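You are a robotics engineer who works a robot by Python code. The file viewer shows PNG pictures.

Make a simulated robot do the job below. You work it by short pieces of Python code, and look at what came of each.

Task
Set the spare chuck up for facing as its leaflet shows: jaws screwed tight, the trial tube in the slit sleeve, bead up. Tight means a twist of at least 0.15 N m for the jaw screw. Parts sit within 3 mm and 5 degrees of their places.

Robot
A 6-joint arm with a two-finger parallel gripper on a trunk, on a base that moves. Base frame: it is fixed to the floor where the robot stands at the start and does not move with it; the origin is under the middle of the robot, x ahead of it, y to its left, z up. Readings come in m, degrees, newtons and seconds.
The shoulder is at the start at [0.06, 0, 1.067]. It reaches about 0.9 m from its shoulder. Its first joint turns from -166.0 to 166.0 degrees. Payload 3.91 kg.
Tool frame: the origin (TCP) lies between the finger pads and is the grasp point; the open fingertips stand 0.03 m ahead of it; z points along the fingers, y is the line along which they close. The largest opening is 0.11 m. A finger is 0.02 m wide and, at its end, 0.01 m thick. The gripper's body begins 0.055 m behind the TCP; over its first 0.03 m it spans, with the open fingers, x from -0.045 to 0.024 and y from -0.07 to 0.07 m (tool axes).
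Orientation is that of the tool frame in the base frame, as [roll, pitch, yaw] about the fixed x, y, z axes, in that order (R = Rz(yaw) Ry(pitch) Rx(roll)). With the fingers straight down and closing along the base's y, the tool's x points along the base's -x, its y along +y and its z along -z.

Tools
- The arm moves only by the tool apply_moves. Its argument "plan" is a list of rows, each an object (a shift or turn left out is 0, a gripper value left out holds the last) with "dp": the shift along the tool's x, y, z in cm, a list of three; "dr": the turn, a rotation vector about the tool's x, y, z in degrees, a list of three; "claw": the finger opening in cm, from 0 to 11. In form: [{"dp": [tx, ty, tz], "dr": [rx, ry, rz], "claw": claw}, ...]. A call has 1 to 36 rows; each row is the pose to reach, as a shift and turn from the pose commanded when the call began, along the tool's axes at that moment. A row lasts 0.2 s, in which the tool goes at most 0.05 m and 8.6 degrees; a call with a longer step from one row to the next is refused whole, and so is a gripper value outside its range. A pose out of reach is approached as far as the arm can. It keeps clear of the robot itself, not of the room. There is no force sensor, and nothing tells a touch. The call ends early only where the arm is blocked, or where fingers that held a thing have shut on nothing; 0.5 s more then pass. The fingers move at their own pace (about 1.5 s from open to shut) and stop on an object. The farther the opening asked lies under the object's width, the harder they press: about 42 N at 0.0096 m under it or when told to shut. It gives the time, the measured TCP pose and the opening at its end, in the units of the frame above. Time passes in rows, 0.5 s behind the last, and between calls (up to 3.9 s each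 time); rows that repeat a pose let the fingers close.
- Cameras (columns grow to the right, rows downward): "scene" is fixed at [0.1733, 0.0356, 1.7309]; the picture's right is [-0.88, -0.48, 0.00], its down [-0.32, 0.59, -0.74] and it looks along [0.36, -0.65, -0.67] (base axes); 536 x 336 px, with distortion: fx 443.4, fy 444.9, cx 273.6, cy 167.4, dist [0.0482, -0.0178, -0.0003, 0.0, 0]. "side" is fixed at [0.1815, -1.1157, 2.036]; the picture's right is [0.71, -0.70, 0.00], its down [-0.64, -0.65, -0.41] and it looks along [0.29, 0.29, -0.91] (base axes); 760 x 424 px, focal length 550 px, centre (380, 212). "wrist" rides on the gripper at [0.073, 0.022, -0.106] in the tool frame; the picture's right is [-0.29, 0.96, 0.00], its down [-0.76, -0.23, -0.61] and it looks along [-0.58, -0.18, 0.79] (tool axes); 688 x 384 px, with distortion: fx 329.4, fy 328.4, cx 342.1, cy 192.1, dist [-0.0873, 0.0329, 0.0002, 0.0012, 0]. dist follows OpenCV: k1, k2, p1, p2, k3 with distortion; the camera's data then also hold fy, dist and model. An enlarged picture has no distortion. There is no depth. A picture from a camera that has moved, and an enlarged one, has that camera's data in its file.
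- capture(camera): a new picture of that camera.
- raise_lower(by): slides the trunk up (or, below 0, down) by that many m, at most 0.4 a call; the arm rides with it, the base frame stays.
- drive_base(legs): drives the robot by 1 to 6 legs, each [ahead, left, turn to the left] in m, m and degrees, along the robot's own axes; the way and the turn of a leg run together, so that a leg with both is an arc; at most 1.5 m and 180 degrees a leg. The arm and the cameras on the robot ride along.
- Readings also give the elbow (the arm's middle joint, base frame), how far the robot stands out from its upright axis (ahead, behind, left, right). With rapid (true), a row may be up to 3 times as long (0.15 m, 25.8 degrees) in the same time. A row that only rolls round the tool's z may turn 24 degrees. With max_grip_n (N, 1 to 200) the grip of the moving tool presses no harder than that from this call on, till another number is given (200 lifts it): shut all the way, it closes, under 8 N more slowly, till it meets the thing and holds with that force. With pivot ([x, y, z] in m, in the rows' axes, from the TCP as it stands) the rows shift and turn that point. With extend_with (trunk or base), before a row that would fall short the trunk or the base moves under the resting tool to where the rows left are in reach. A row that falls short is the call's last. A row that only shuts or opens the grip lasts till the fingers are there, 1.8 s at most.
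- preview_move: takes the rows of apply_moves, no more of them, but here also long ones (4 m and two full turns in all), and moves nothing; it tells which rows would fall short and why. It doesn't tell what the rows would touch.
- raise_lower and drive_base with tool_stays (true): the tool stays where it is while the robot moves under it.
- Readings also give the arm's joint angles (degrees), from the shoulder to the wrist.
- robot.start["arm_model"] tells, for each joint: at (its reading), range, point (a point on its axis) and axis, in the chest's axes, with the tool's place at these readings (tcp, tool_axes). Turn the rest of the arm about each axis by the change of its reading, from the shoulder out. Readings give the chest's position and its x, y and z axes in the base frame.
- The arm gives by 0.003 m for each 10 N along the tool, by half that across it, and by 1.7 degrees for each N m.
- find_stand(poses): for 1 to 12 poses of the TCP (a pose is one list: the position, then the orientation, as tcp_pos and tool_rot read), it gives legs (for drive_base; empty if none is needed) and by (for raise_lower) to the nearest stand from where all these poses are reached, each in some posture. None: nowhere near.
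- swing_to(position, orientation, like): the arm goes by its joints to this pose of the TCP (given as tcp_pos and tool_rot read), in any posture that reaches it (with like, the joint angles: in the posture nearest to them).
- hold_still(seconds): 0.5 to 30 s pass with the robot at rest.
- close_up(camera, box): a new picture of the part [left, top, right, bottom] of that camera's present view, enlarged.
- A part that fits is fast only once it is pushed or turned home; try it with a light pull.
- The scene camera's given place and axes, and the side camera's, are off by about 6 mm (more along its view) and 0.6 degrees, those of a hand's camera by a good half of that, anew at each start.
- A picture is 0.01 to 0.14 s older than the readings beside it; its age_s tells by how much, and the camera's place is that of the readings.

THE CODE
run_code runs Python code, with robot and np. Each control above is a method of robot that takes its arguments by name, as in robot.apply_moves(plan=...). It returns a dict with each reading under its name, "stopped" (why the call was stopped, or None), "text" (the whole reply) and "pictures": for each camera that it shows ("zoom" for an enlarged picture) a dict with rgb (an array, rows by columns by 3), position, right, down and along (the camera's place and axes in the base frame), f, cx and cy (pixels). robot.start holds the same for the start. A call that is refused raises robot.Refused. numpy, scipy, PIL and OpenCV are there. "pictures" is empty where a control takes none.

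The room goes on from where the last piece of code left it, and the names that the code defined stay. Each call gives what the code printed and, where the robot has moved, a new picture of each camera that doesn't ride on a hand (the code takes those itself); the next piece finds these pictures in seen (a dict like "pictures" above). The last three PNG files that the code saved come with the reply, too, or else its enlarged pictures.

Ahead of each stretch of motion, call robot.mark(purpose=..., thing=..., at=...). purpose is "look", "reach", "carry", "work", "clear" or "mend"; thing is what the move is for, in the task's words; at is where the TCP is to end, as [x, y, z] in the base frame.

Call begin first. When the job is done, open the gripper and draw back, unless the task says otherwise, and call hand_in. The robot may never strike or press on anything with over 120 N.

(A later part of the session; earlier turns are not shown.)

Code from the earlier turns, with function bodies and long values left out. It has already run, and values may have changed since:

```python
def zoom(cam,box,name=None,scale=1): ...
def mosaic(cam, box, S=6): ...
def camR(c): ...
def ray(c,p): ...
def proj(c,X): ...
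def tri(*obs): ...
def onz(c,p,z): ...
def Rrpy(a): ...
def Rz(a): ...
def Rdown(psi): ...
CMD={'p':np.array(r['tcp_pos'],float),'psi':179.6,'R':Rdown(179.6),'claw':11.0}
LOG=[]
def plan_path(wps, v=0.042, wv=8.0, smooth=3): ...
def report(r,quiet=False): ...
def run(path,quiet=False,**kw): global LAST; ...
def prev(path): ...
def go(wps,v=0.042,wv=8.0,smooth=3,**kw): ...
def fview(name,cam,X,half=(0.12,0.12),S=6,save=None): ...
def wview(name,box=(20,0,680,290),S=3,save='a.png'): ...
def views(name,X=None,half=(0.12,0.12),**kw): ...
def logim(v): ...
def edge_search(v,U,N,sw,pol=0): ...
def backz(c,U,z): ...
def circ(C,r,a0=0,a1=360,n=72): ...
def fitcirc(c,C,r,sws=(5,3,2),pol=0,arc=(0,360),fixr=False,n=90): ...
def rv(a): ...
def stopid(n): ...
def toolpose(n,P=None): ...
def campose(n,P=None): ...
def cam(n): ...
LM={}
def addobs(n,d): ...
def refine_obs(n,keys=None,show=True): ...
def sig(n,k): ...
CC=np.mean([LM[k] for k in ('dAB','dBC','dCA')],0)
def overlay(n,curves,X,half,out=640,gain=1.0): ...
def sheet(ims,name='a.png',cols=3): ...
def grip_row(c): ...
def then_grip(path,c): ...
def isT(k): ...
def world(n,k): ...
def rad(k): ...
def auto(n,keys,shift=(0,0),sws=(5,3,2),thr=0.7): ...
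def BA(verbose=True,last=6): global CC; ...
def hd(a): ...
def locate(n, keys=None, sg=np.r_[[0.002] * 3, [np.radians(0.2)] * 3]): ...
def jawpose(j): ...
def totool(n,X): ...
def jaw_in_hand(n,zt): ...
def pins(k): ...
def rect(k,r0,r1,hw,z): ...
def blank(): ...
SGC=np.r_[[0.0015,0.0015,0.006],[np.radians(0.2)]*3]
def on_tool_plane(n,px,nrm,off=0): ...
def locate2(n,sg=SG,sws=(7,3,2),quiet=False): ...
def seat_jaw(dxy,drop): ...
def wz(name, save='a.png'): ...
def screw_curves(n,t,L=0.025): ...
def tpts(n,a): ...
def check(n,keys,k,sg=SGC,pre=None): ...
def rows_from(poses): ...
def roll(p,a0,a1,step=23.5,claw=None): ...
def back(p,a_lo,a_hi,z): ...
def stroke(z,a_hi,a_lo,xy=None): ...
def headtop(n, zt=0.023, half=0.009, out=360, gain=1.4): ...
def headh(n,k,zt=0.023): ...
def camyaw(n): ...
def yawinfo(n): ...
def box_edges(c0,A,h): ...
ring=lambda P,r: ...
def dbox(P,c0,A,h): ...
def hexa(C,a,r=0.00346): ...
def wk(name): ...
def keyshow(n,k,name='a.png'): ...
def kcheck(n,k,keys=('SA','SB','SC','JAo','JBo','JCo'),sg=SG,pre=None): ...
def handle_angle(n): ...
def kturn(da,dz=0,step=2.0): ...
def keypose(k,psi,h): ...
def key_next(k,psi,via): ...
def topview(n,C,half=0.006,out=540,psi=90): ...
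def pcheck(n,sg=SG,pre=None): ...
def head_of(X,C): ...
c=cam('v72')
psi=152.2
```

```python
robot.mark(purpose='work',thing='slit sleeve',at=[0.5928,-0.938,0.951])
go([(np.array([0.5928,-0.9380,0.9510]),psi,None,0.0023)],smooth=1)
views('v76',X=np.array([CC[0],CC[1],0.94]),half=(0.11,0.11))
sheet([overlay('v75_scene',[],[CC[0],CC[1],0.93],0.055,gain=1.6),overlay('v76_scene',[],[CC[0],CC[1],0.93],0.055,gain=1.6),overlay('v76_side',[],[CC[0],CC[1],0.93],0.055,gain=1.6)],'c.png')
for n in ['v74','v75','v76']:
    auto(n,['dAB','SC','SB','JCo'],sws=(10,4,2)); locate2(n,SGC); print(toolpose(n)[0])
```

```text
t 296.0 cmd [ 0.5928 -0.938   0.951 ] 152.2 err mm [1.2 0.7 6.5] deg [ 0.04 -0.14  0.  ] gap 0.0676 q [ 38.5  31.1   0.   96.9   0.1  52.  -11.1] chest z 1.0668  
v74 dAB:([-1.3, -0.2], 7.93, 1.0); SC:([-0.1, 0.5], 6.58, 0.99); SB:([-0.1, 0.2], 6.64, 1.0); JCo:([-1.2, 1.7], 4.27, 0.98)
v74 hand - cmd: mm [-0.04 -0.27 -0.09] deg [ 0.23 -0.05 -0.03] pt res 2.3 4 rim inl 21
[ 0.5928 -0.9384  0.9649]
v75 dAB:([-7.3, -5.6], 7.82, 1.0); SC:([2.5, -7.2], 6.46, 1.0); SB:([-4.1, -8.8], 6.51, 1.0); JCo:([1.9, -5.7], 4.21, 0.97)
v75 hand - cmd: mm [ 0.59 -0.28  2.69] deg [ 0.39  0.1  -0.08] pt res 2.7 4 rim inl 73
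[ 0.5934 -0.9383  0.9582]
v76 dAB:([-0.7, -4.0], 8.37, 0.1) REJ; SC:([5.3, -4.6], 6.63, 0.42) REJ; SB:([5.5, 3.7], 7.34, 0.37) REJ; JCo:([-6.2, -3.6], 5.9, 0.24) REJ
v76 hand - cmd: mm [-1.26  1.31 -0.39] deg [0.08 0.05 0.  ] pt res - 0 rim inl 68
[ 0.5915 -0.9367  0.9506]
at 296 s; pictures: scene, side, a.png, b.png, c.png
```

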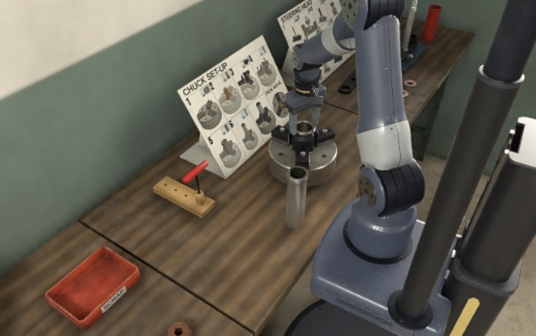

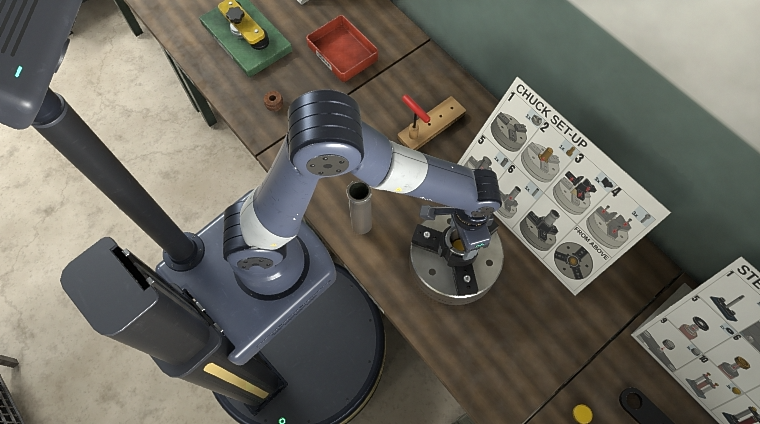

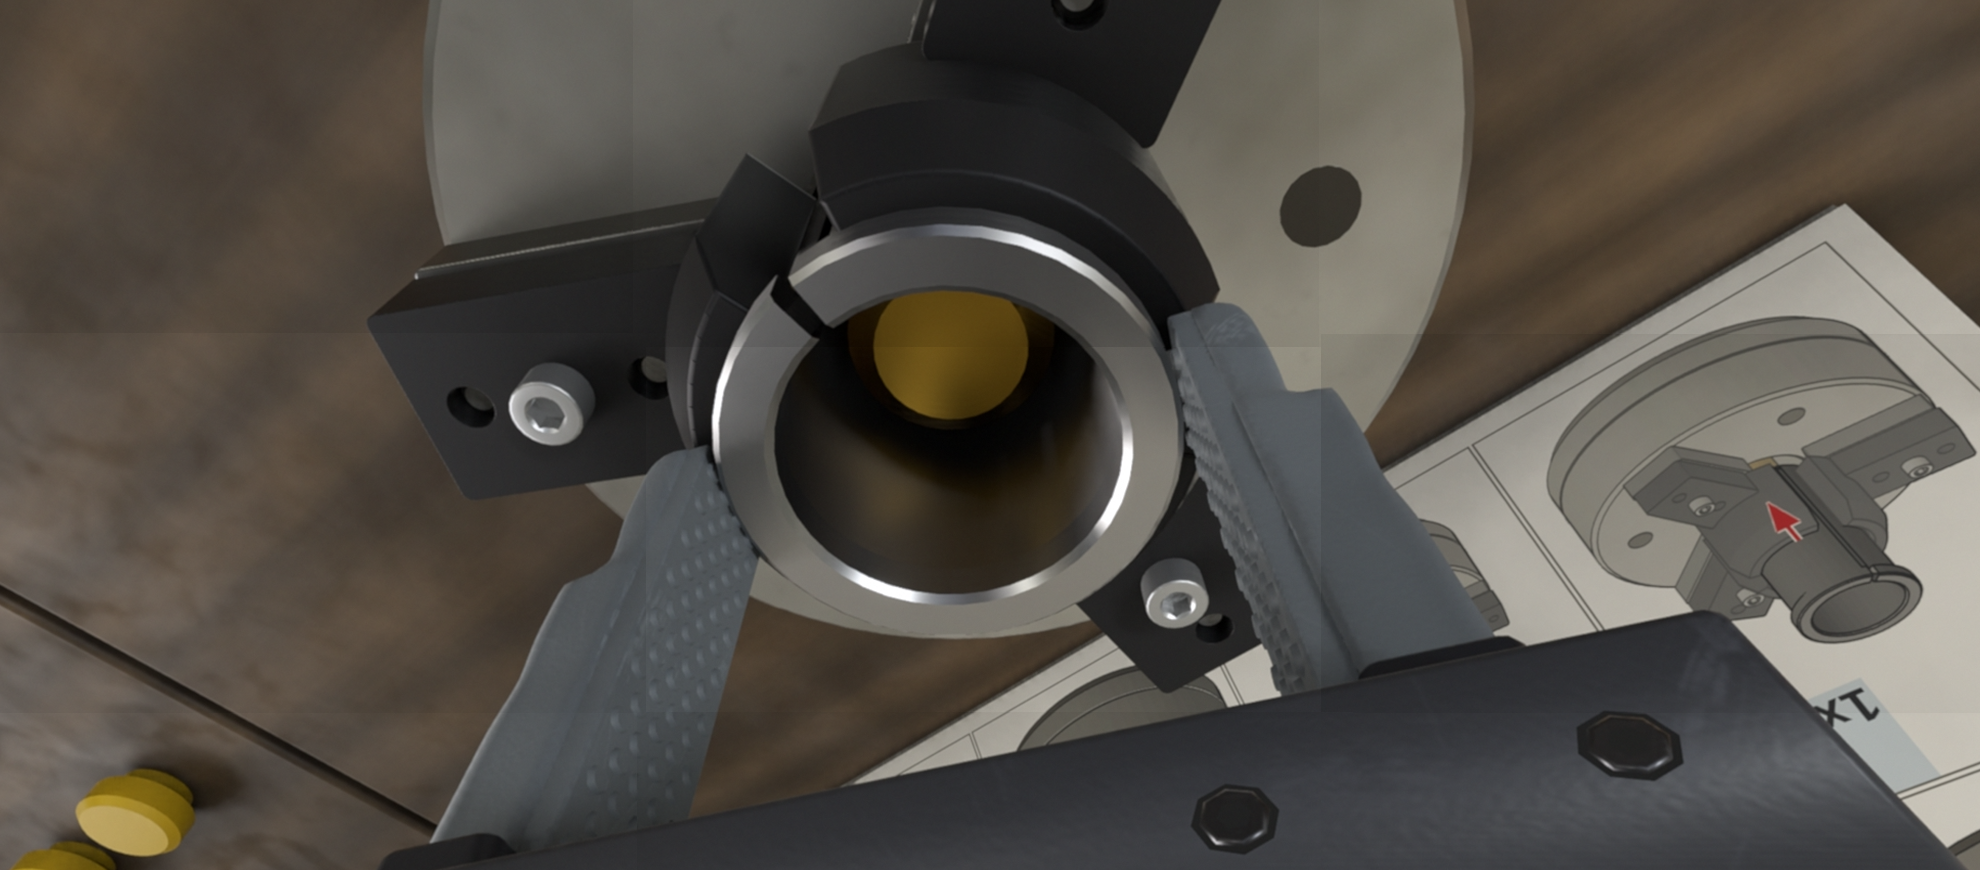

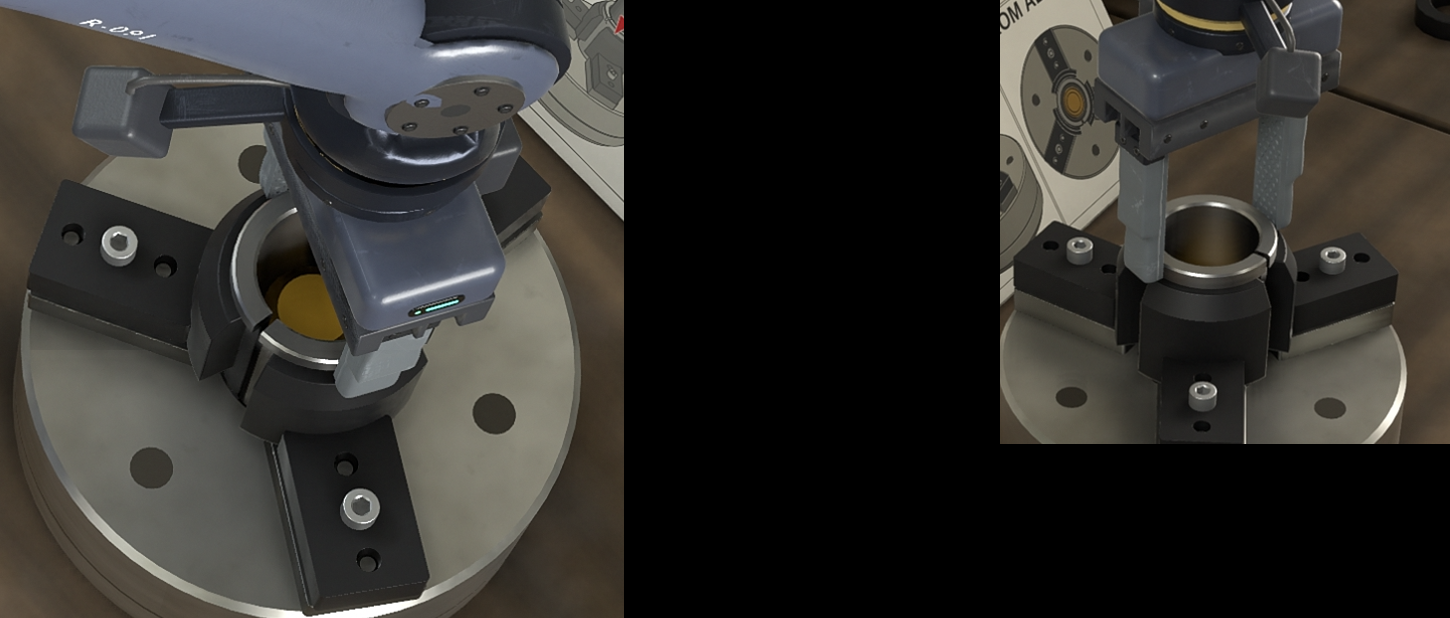

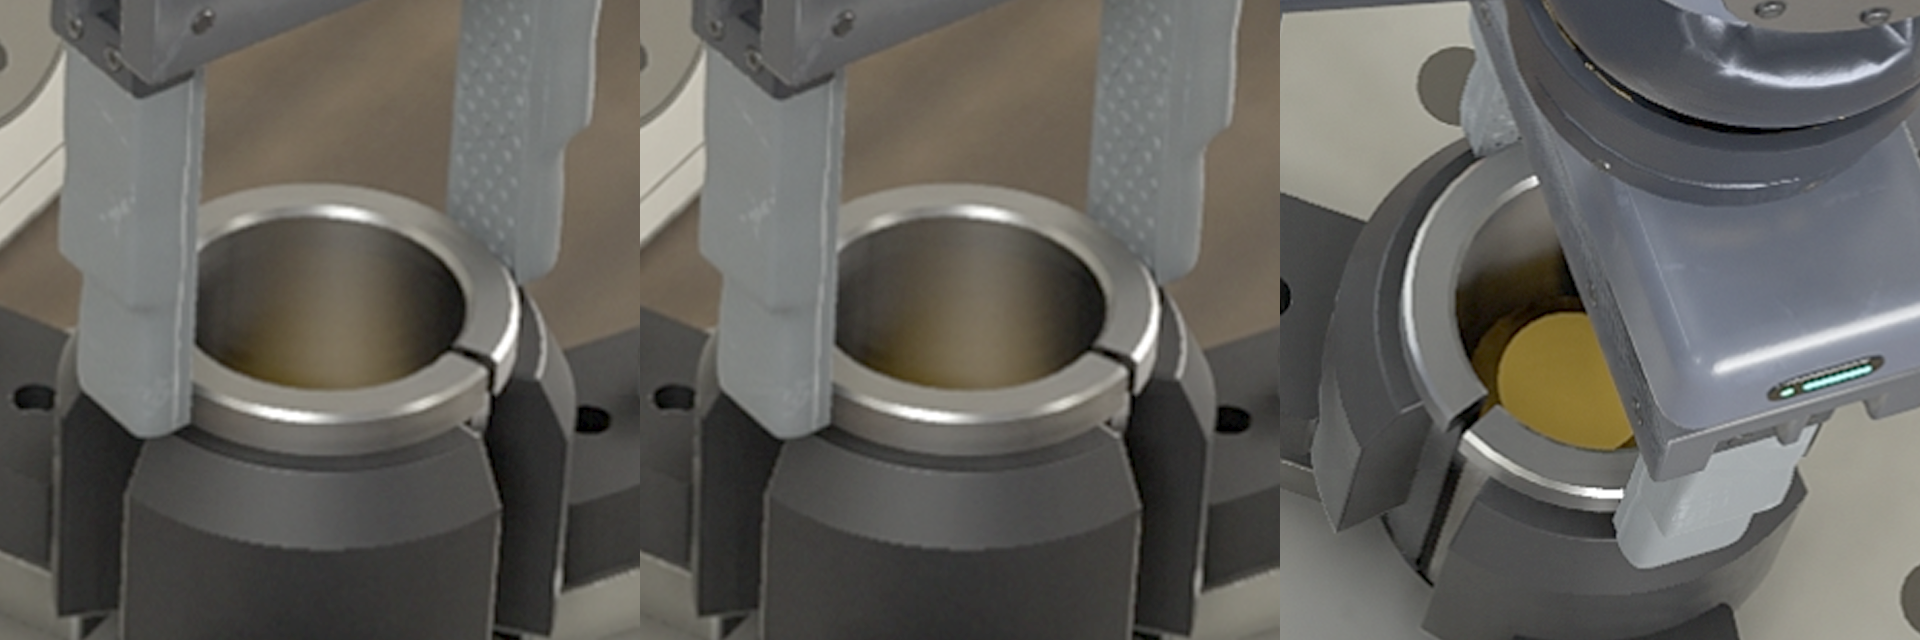

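```python
for l in LOG[-10:]: print(np.round(l['p'],4), round(l['psi'],1), l['r']['joint angles'])
T=np.array(LM['tube']); print(T)
for ps in [152,120,95]:
    pth=[(np.array([0.5928,-0.938,1.0]),152.2,None),(np.array([T[0],T[1],1.03]),ps,None),(np.array([T[0],T[1],0.979]),ps,None),(np.array([T[0],T[1],1.10]),ps,None),(np.array([0.55,-0.83,1.165]),ps,None),(np.array([CC[0],CC[1],1.16]),ps,None),(np.array([CC[0],CC[1],1.01]),ps,None)]
    print(ps); prev(pth)
fview('t0_side','side',T-[0,0,0.09],(0.13,0.13)); fview('t0_scene','scene',T-[0,0,0.09],(0.13,0.13))
cur=[circ(T,0.0208,n=40),circ(T-[0,0,0.006],0.027,n=40),circ([T[0],T[1],0.780],0.0245,n=40)]
sheet([overlay('t0_side',cur,T-[0,0,0.09],0.11,900),overlay('t0_scene',cur,T-[0,0,0.09],0.11,900)],'a.png',2)
sheet([overlay('t0_side',[],T,0.04,900),overlay('t0_scene',[],T,0.04,900)],'b.png',2)
```

```text
[ 0.7683 -0.6364  0.9798] 84.5 [-5.4, 39.6, 0.0, 77.5, 0.1, 62.9, 100.6]
[ 0.7683 -0.6364  0.9265] 84.5 [-5.5, 44.5, 0.0, 79.7, -0.1, 55.9, 100.8]
[ 0.7683 -0.6364  0.9265] 84.5 [-5.6, 44.5, 0.0, 79.7, -0.2, 55.9, 100.9]
[ 0.5362 -0.61    0.9107] 105.0 [-15.5, 22.3, 0.0, 124.4, -0.1, 33.0, 90.1]
[ 0.5362 -0.61    0.9107] 105.0 [-15.5, 22.3, 0.0, 124.3, -0.1, 33.3, 90.2]
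[ 0.5931 -0.938   1.07  ] 152.6 [38.6, 21.1, 0.0, 88.5, 0.1, 70.5, -11.6]
[ 0.593  -0.9379  1.04  ] 152.6 [38.5, 23.3, 0.0, 91.2, 0.1, 65.7, -11.5]
[ 0.5928 -0.9381  0.965 ] 152.2 [38.6, 30.3, 0.0, 96.5, 0.1, 53.3, -11.1]
[ 0.5928 -0.938   0.9555] 152.2 [38.6, 31.0, 0.0, 96.9, 0.2, 52.1, -11.1]
[ 0.5928 -0.938   0.951 ] 152.2 [38.5, 31.1, 0.0, 96.9, 0.1, 52.0, -11.1]
[ 0.5063 -0.7152  0.9688]
152
7 every row is in reach
120
7 every row is in reach
95
7 every row is in reach
at 296 s; pictures: scene, side, a.png, b.png
```

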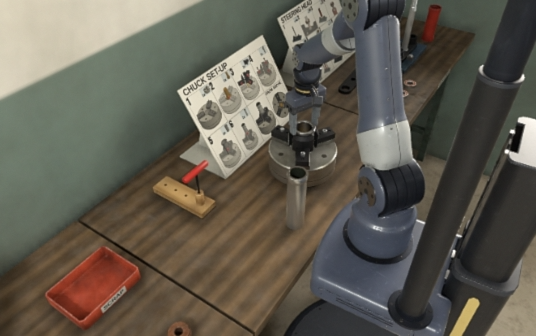

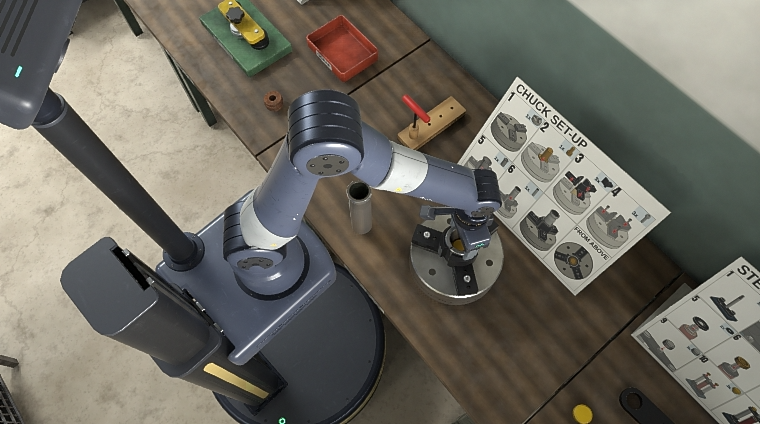

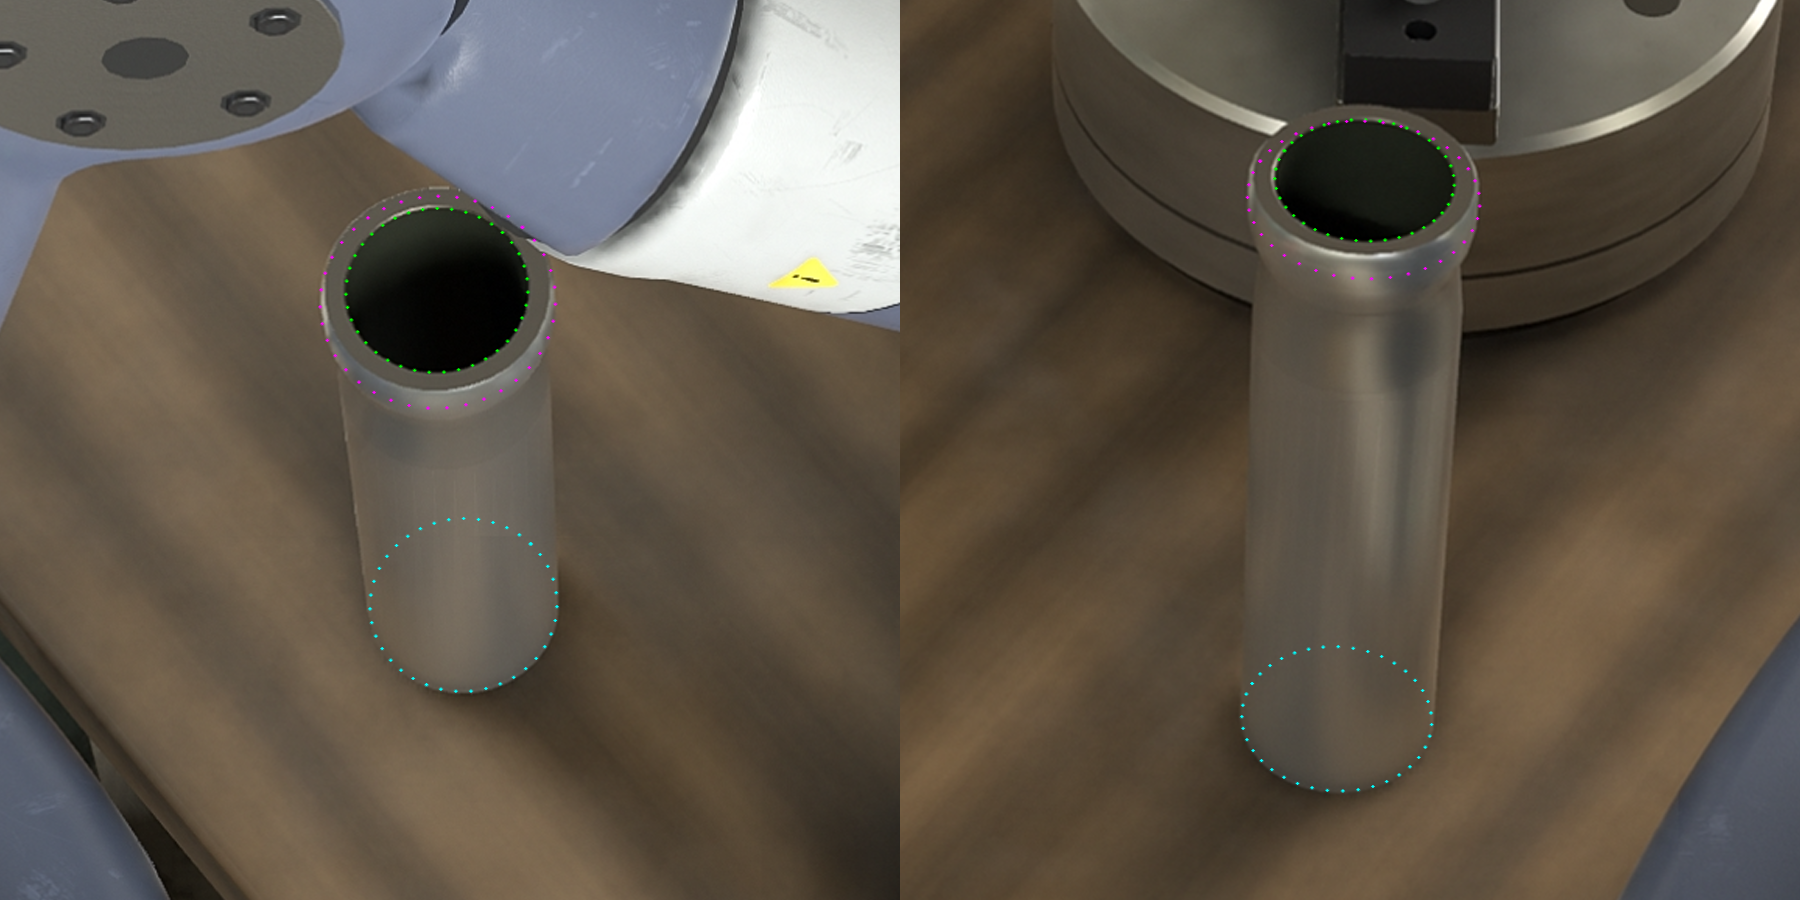

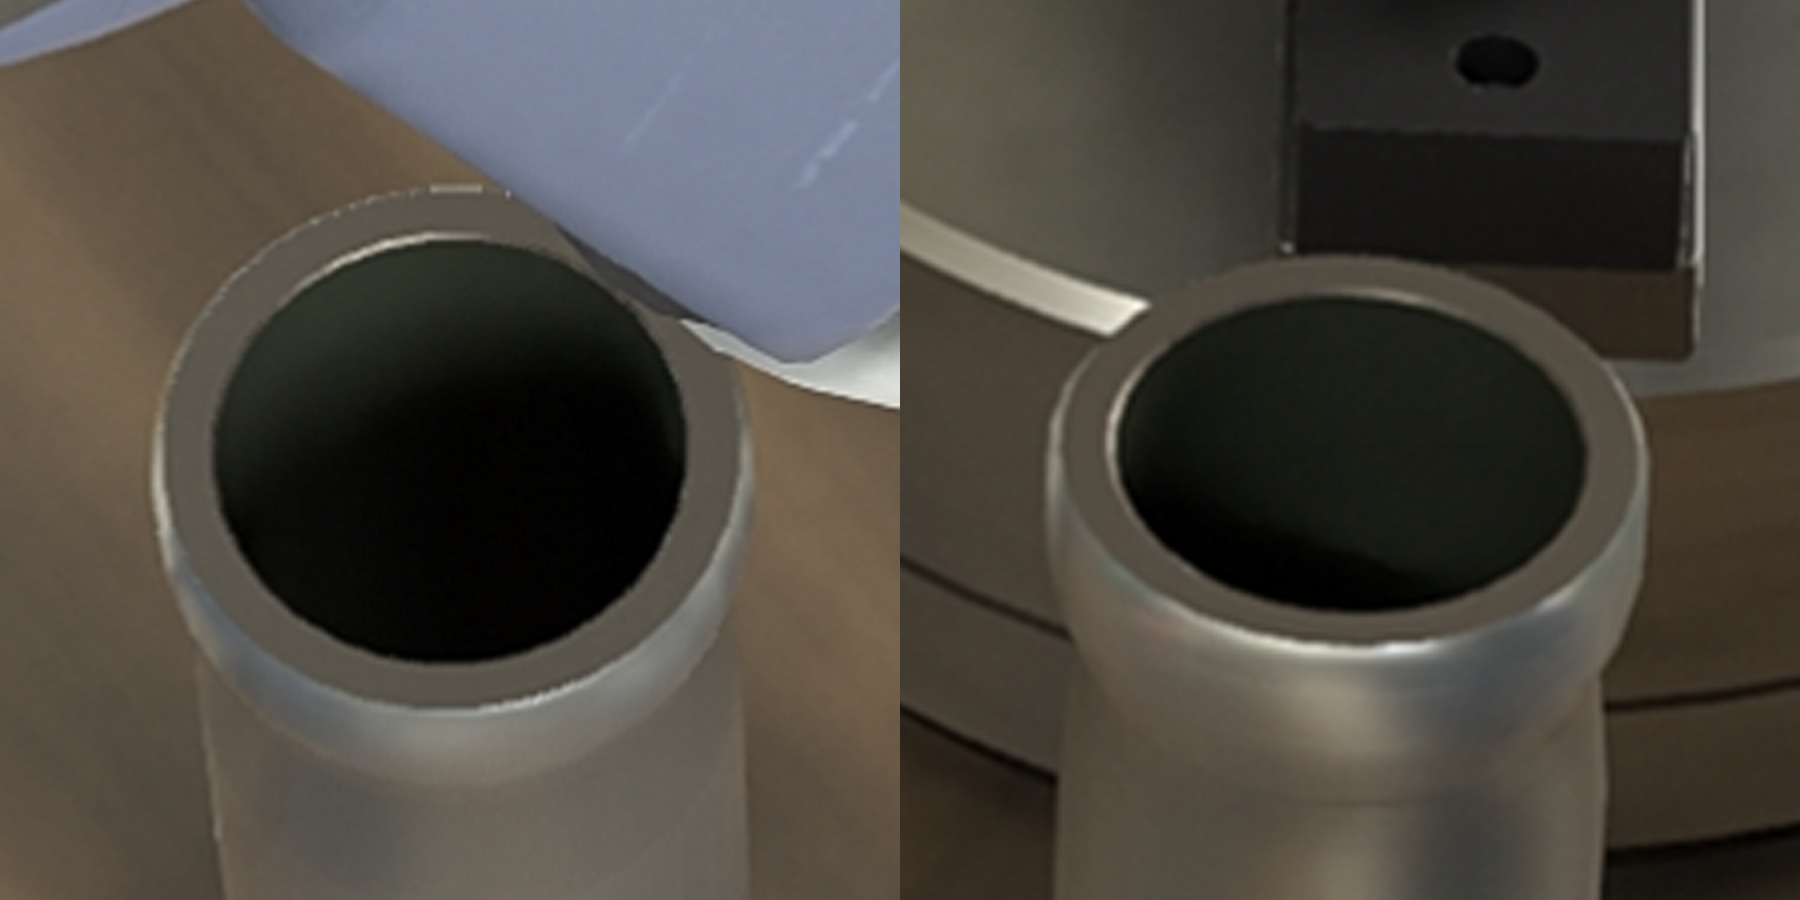

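```python
robot.mark(purpose='clear',thing='slit sleeve',at=[0.5928,-0.938,0.957])
p=np.array([0.5928,-0.9380,0.9565]); run([(p,psi,None),(p,psi,8.2)])
G=np.array([T[0],T[1],0.972]); ps=118.0
robot.mark(purpose='reach',thing='trial tube',at=G.tolist())
wps=[(np.array([0.5928,-0.938,1.005]),psi,None,0.025),(np.array([0.56,-0.853,1.035]),140,None),(np.array([T[0],T[1],1.035]),ps,None),(G,ps,None,0.018)]
pth=plan_path(wps,smooth=2)
for a in pth: print(np.round(a[0],4),round(a[1],1),a[2])
run(pth)
views('v77',X=T-[0,0,0.02],half=(0.11,0.11))
```

```text
t 296.9 cmd [ 0.5928 -0.938   0.9565] 152.2 err mm [1.4 0.6 1.2] deg [-0.05 -0.09  0.  ] gap 0.0817 q [ 38.6  31.1   0.   97.1   0.1  51.7 -11. ] chest z 1.0665  
[ 0.5928 -0.938   0.9625] 152.2 None
[ 0.5928 -0.938   0.9799] 152.2 None
[ 0.5898 -0.9302  1.0009] 151.1 None
[ 0.5803 -0.9055  1.0164] 147.5 None
[ 0.5668 -0.8706  1.0279] 142.5 None
[ 0.5529 -0.8348  1.0341] 137.1 None
[ 0.5387 -0.7983  1.035 ] 131.3 None
[ 0.5244 -0.7616  1.035 ] 125.4 None
[ 0.5121 -0.7302  1.0326] 120.4 None
[ 0.5066 -0.716   1.0222] 118.1 None
[ 0.5063 -0.7152  1.0057] 118.0 None
[ 0.5063 -0.7152  0.9889] 118.0 None
[ 0.5063 -0.7152  0.9764] 118.0 None
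[ 0.5063 -0.7152  0.972 ] 118.0 None
t 300.8 cmd [ 0.5063 -0.7152  0.972 ] 118.0 err mm [0.1 0.9 1.6] deg [-0.32  0.17  0.3 ] gap 0.0817 q [  7.9   6.5   0.  127.1  -0.3  46.4  53.8] chest z 1.0666
at 301 s; pictures: scene, side, a.png, b.png
```

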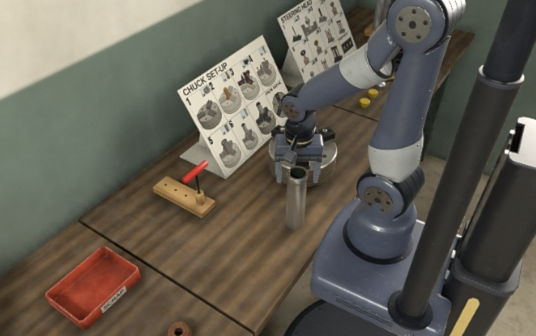

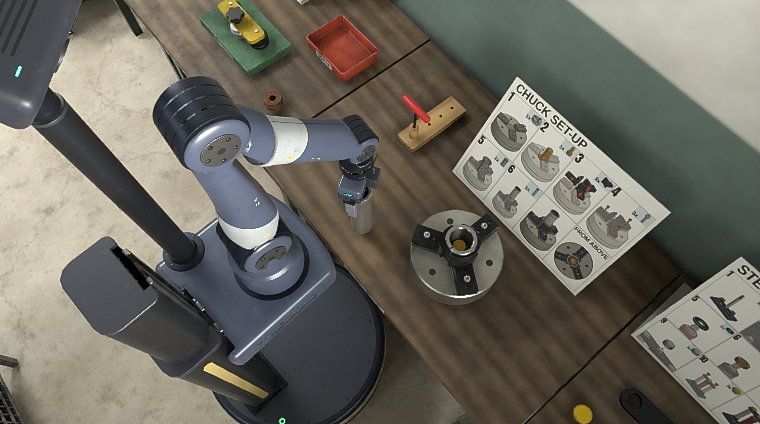

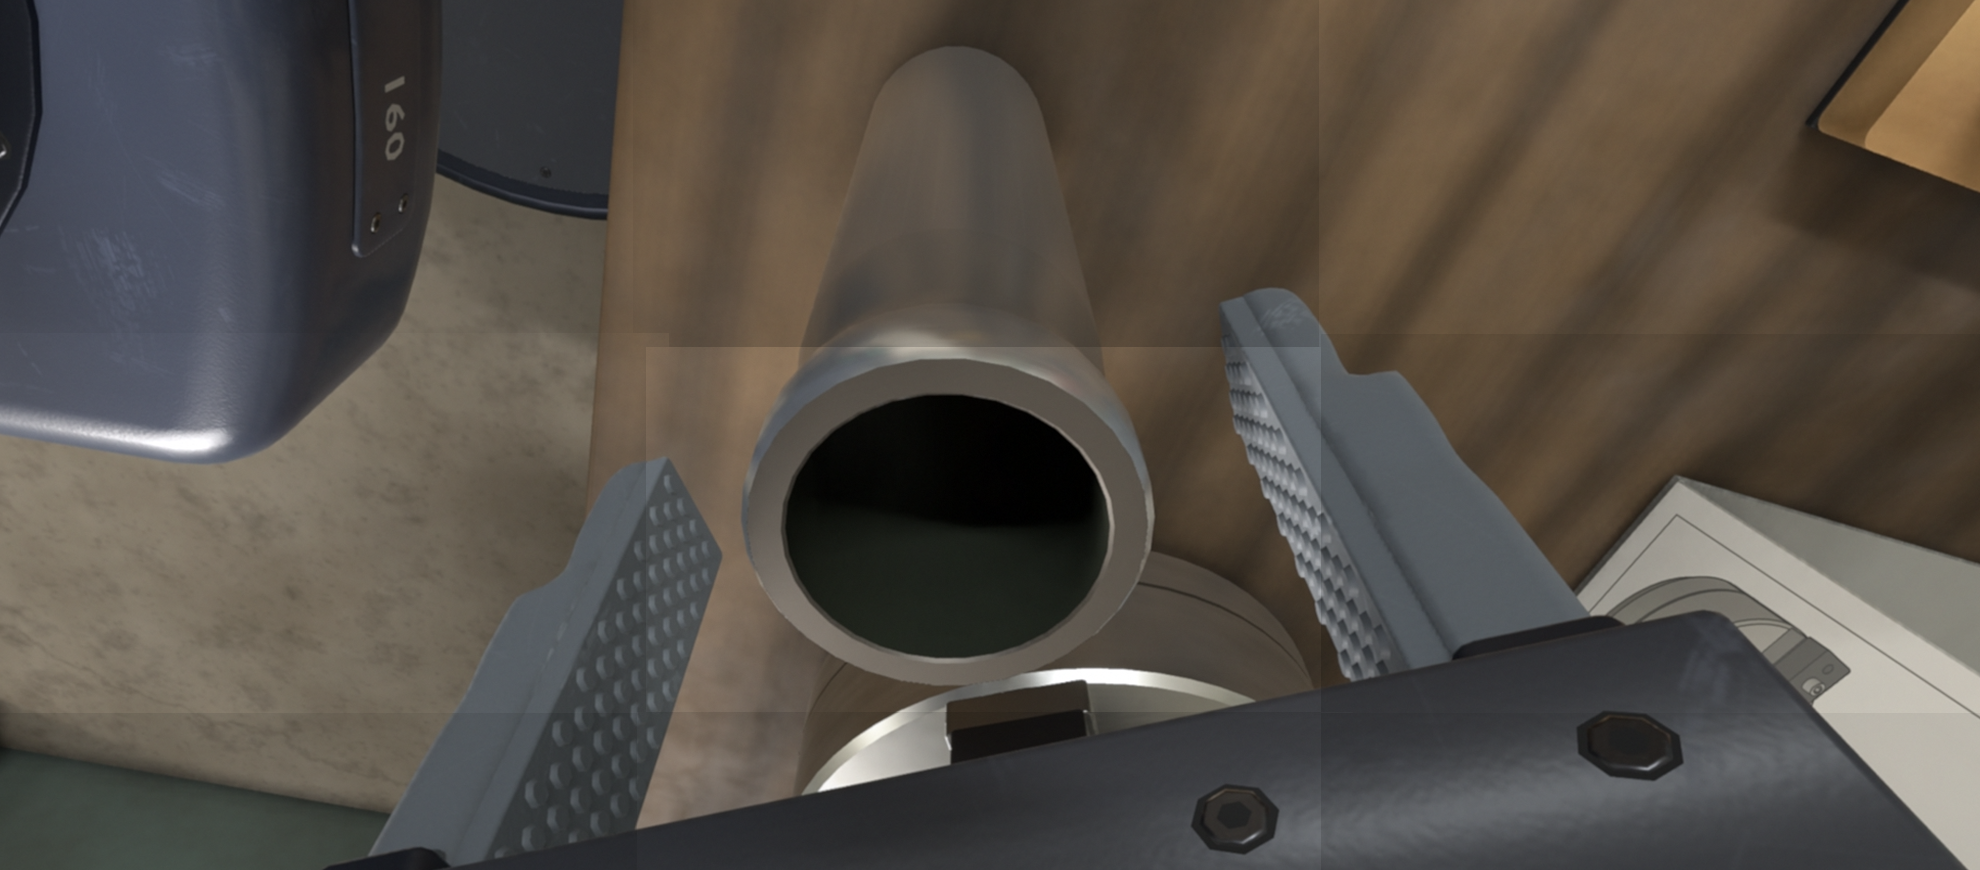

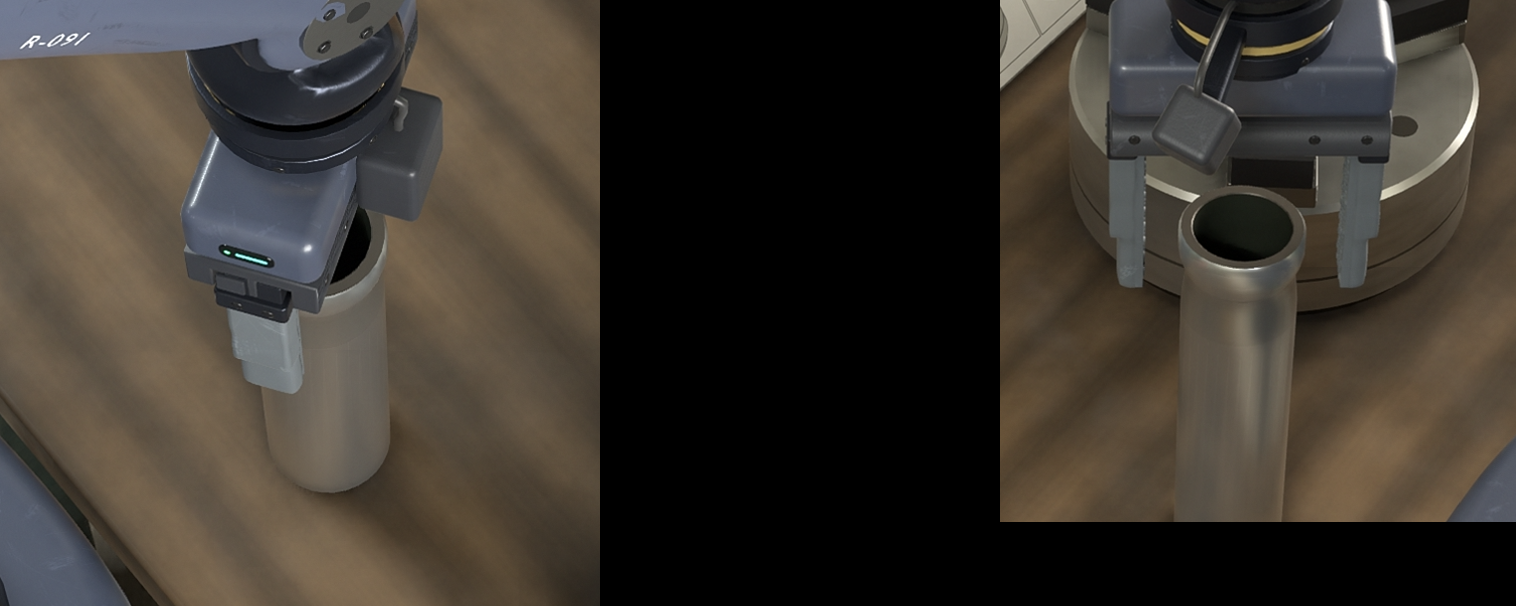

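```python
c=cam('v77')
f=fitcirc(c,T,0.0208,sws=(10,4,2)); print('top',f['C'],f['r'],f['inl'],totool('v77',f['C']))
f2=fitcirc(c,[T[0],T[1],0.780],0.0245,sws=(8,4,2),arc=(101-65,101+65),fixr=True); print('bot',f2['C'],f2['inl'],totool('v77',f2['C']))
fview('s77_side','side',np.array([CC[0],CC[1],0.90]),(0.13,0.13))
cs=cam('s77_side')
cur=[circ([CC[0],CC[1],0.9355],0.0325,n=40),circ([CC[0],CC[1],0.9355],0.026,n=40),[np.array([CC[0],CC[1],0.9355])+r*hd(174.84) for r in (0.02,0.04)],circ([CC[0],CC[1],CC[2]+0.04],0.014,n=30)]
sheet([overlay('s77_side',cur,[CC[0],CC[1],0.93],0.06,900,1.3),overlay('s77_side',[],[CC[0],CC[1],0.90],0.125,900,1.3)],'a.png',2)
```

```text
top [ 0.5063 -0.7147  0.9688] 0.02068202854489584 0.9555555555555556 [0.0005 0.0003 0.0032]
bot [ 0.5061 -0.7137  0.78  ] 0.9666666666666667 [0.0015 0.0006 0.192 ]
at 301 s; pictures: a.png
```

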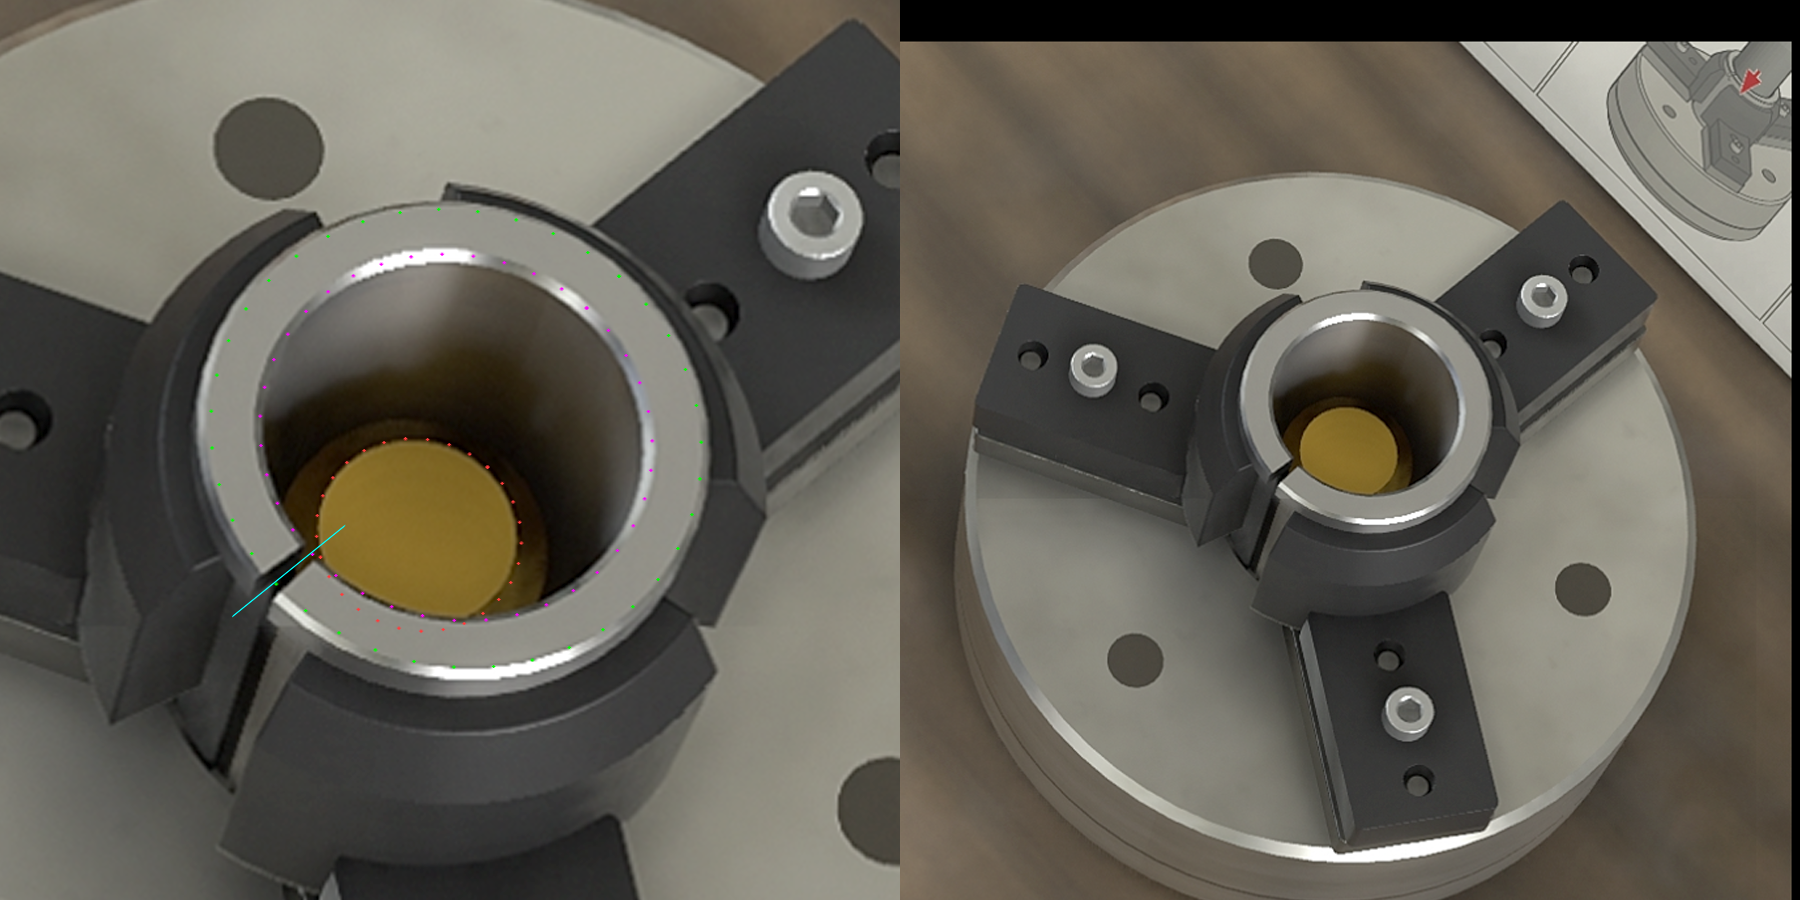

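```python
r=run(grip_row(4.2))
assert 0.049<r['finger_gap']<0.057
wview('v78',save=None)
H=np.array([CC[0],CC[1],1.139])
robot.mark(purpose='carry',thing='trial tube',at=H.tolist())
ps2=128.0
wps=[(np.array([T[0],T[1],1.0]),ps,None,0.016),(np.array([T[0]+0.006,T[1]-0.015,1.10]),ps,None,0.034),(np.array([0.540,-0.802,1.160]),122,None,0.034),(np.array([CC[0],CC[1],1.160]),ps2,None,0.030),(H,ps2,None,0.010)]
pth=plan_path(wps,smooth=3)
for a in pth: print(np.round(a[0],4),round(a[1],1),'r',round(np.hypot(*(a[0]-CC)[:2]),3),'bottom',round(a[0][2]-0.192,3))
prev(pth)
run(pth)
views('v79',X=np.array([CC[0],CC[1],1.02]),half=(0.12,0.16))
```

```text
t 301.8 cmd [ 0.5063 -0.7152  0.972 ] 118.0 err mm [ 1.1 -0.9  1.9] deg [-0.27  0.08  0.3 ] gap 0.0535 q [  8.    6.6   0.  127.   -0.3  46.3  53.6] chest z 1.0666  
[ 0.5063 -0.7152  0.9748] 118.0 r 0.239 bottom 0.783
[ 0.5063 -0.7153  0.9827] 118.0 r 0.239 bottom 0.791
[ 0.5068 -0.7165  0.9996] 118.0 r 0.238 bottom 0.808
[ 0.5079 -0.7192  1.0247] 118.0 r 0.235 bottom 0.833
[ 0.5097 -0.7236  1.0553] 118.0 r 0.23 bottom 0.863
[ 0.5132 -0.7328  1.0852] 118.3 r 0.22 bottom 0.893
[ 0.5192 -0.7482  1.1111] 119.0 r 0.204 bottom 0.919
[ 0.5276 -0.7698  1.1329] 120.2 r 0.18 bottom 0.941
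[ 0.5372 -0.7948  1.1485] 121.5 r 0.154 bottom 0.956
[ 0.5473 -0.8206  1.1575] 122.8 r 0.126 bottom 0.965
[ 0.5577 -0.8474  1.16  ] 124.0 r 0.097 bottom 0.968
[ 0.5683 -0.8746  1.16  ] 125.2 r 0.068 bottom 0.968
[ 0.5788 -0.9015  1.1599] 126.4 r 0.039 bottom 0.968
[ 0.587  -0.9224  1.1577] 127.3 r 0.017 bottom 0.966
[ 0.5917 -0.9345  1.1523] 127.8 r 0.004 bottom 0.96
[ 0.5931 -0.938   1.1456] 128.0 r 0.0 bottom 0.954
[ 0.5931 -0.938   1.1407] 128.0 r 0.0 bottom 0.949
[ 0.5931 -0.938   1.139 ] 128.0 r 0.0 bottom 0.947
18 every row is in reach
t 305.8 cmd [ 0.5931 -0.938   1.139 ] 128.0 err mm [1.3 0.3 0.5] deg [-0.08 -0.06  0.1 ] gap 0.0535 q [38.7 17.4  0.  80.8  0.  81.7 12.9] chest z 1.0679
at 306 s; pictures: scene, side, a.png, b.png
```

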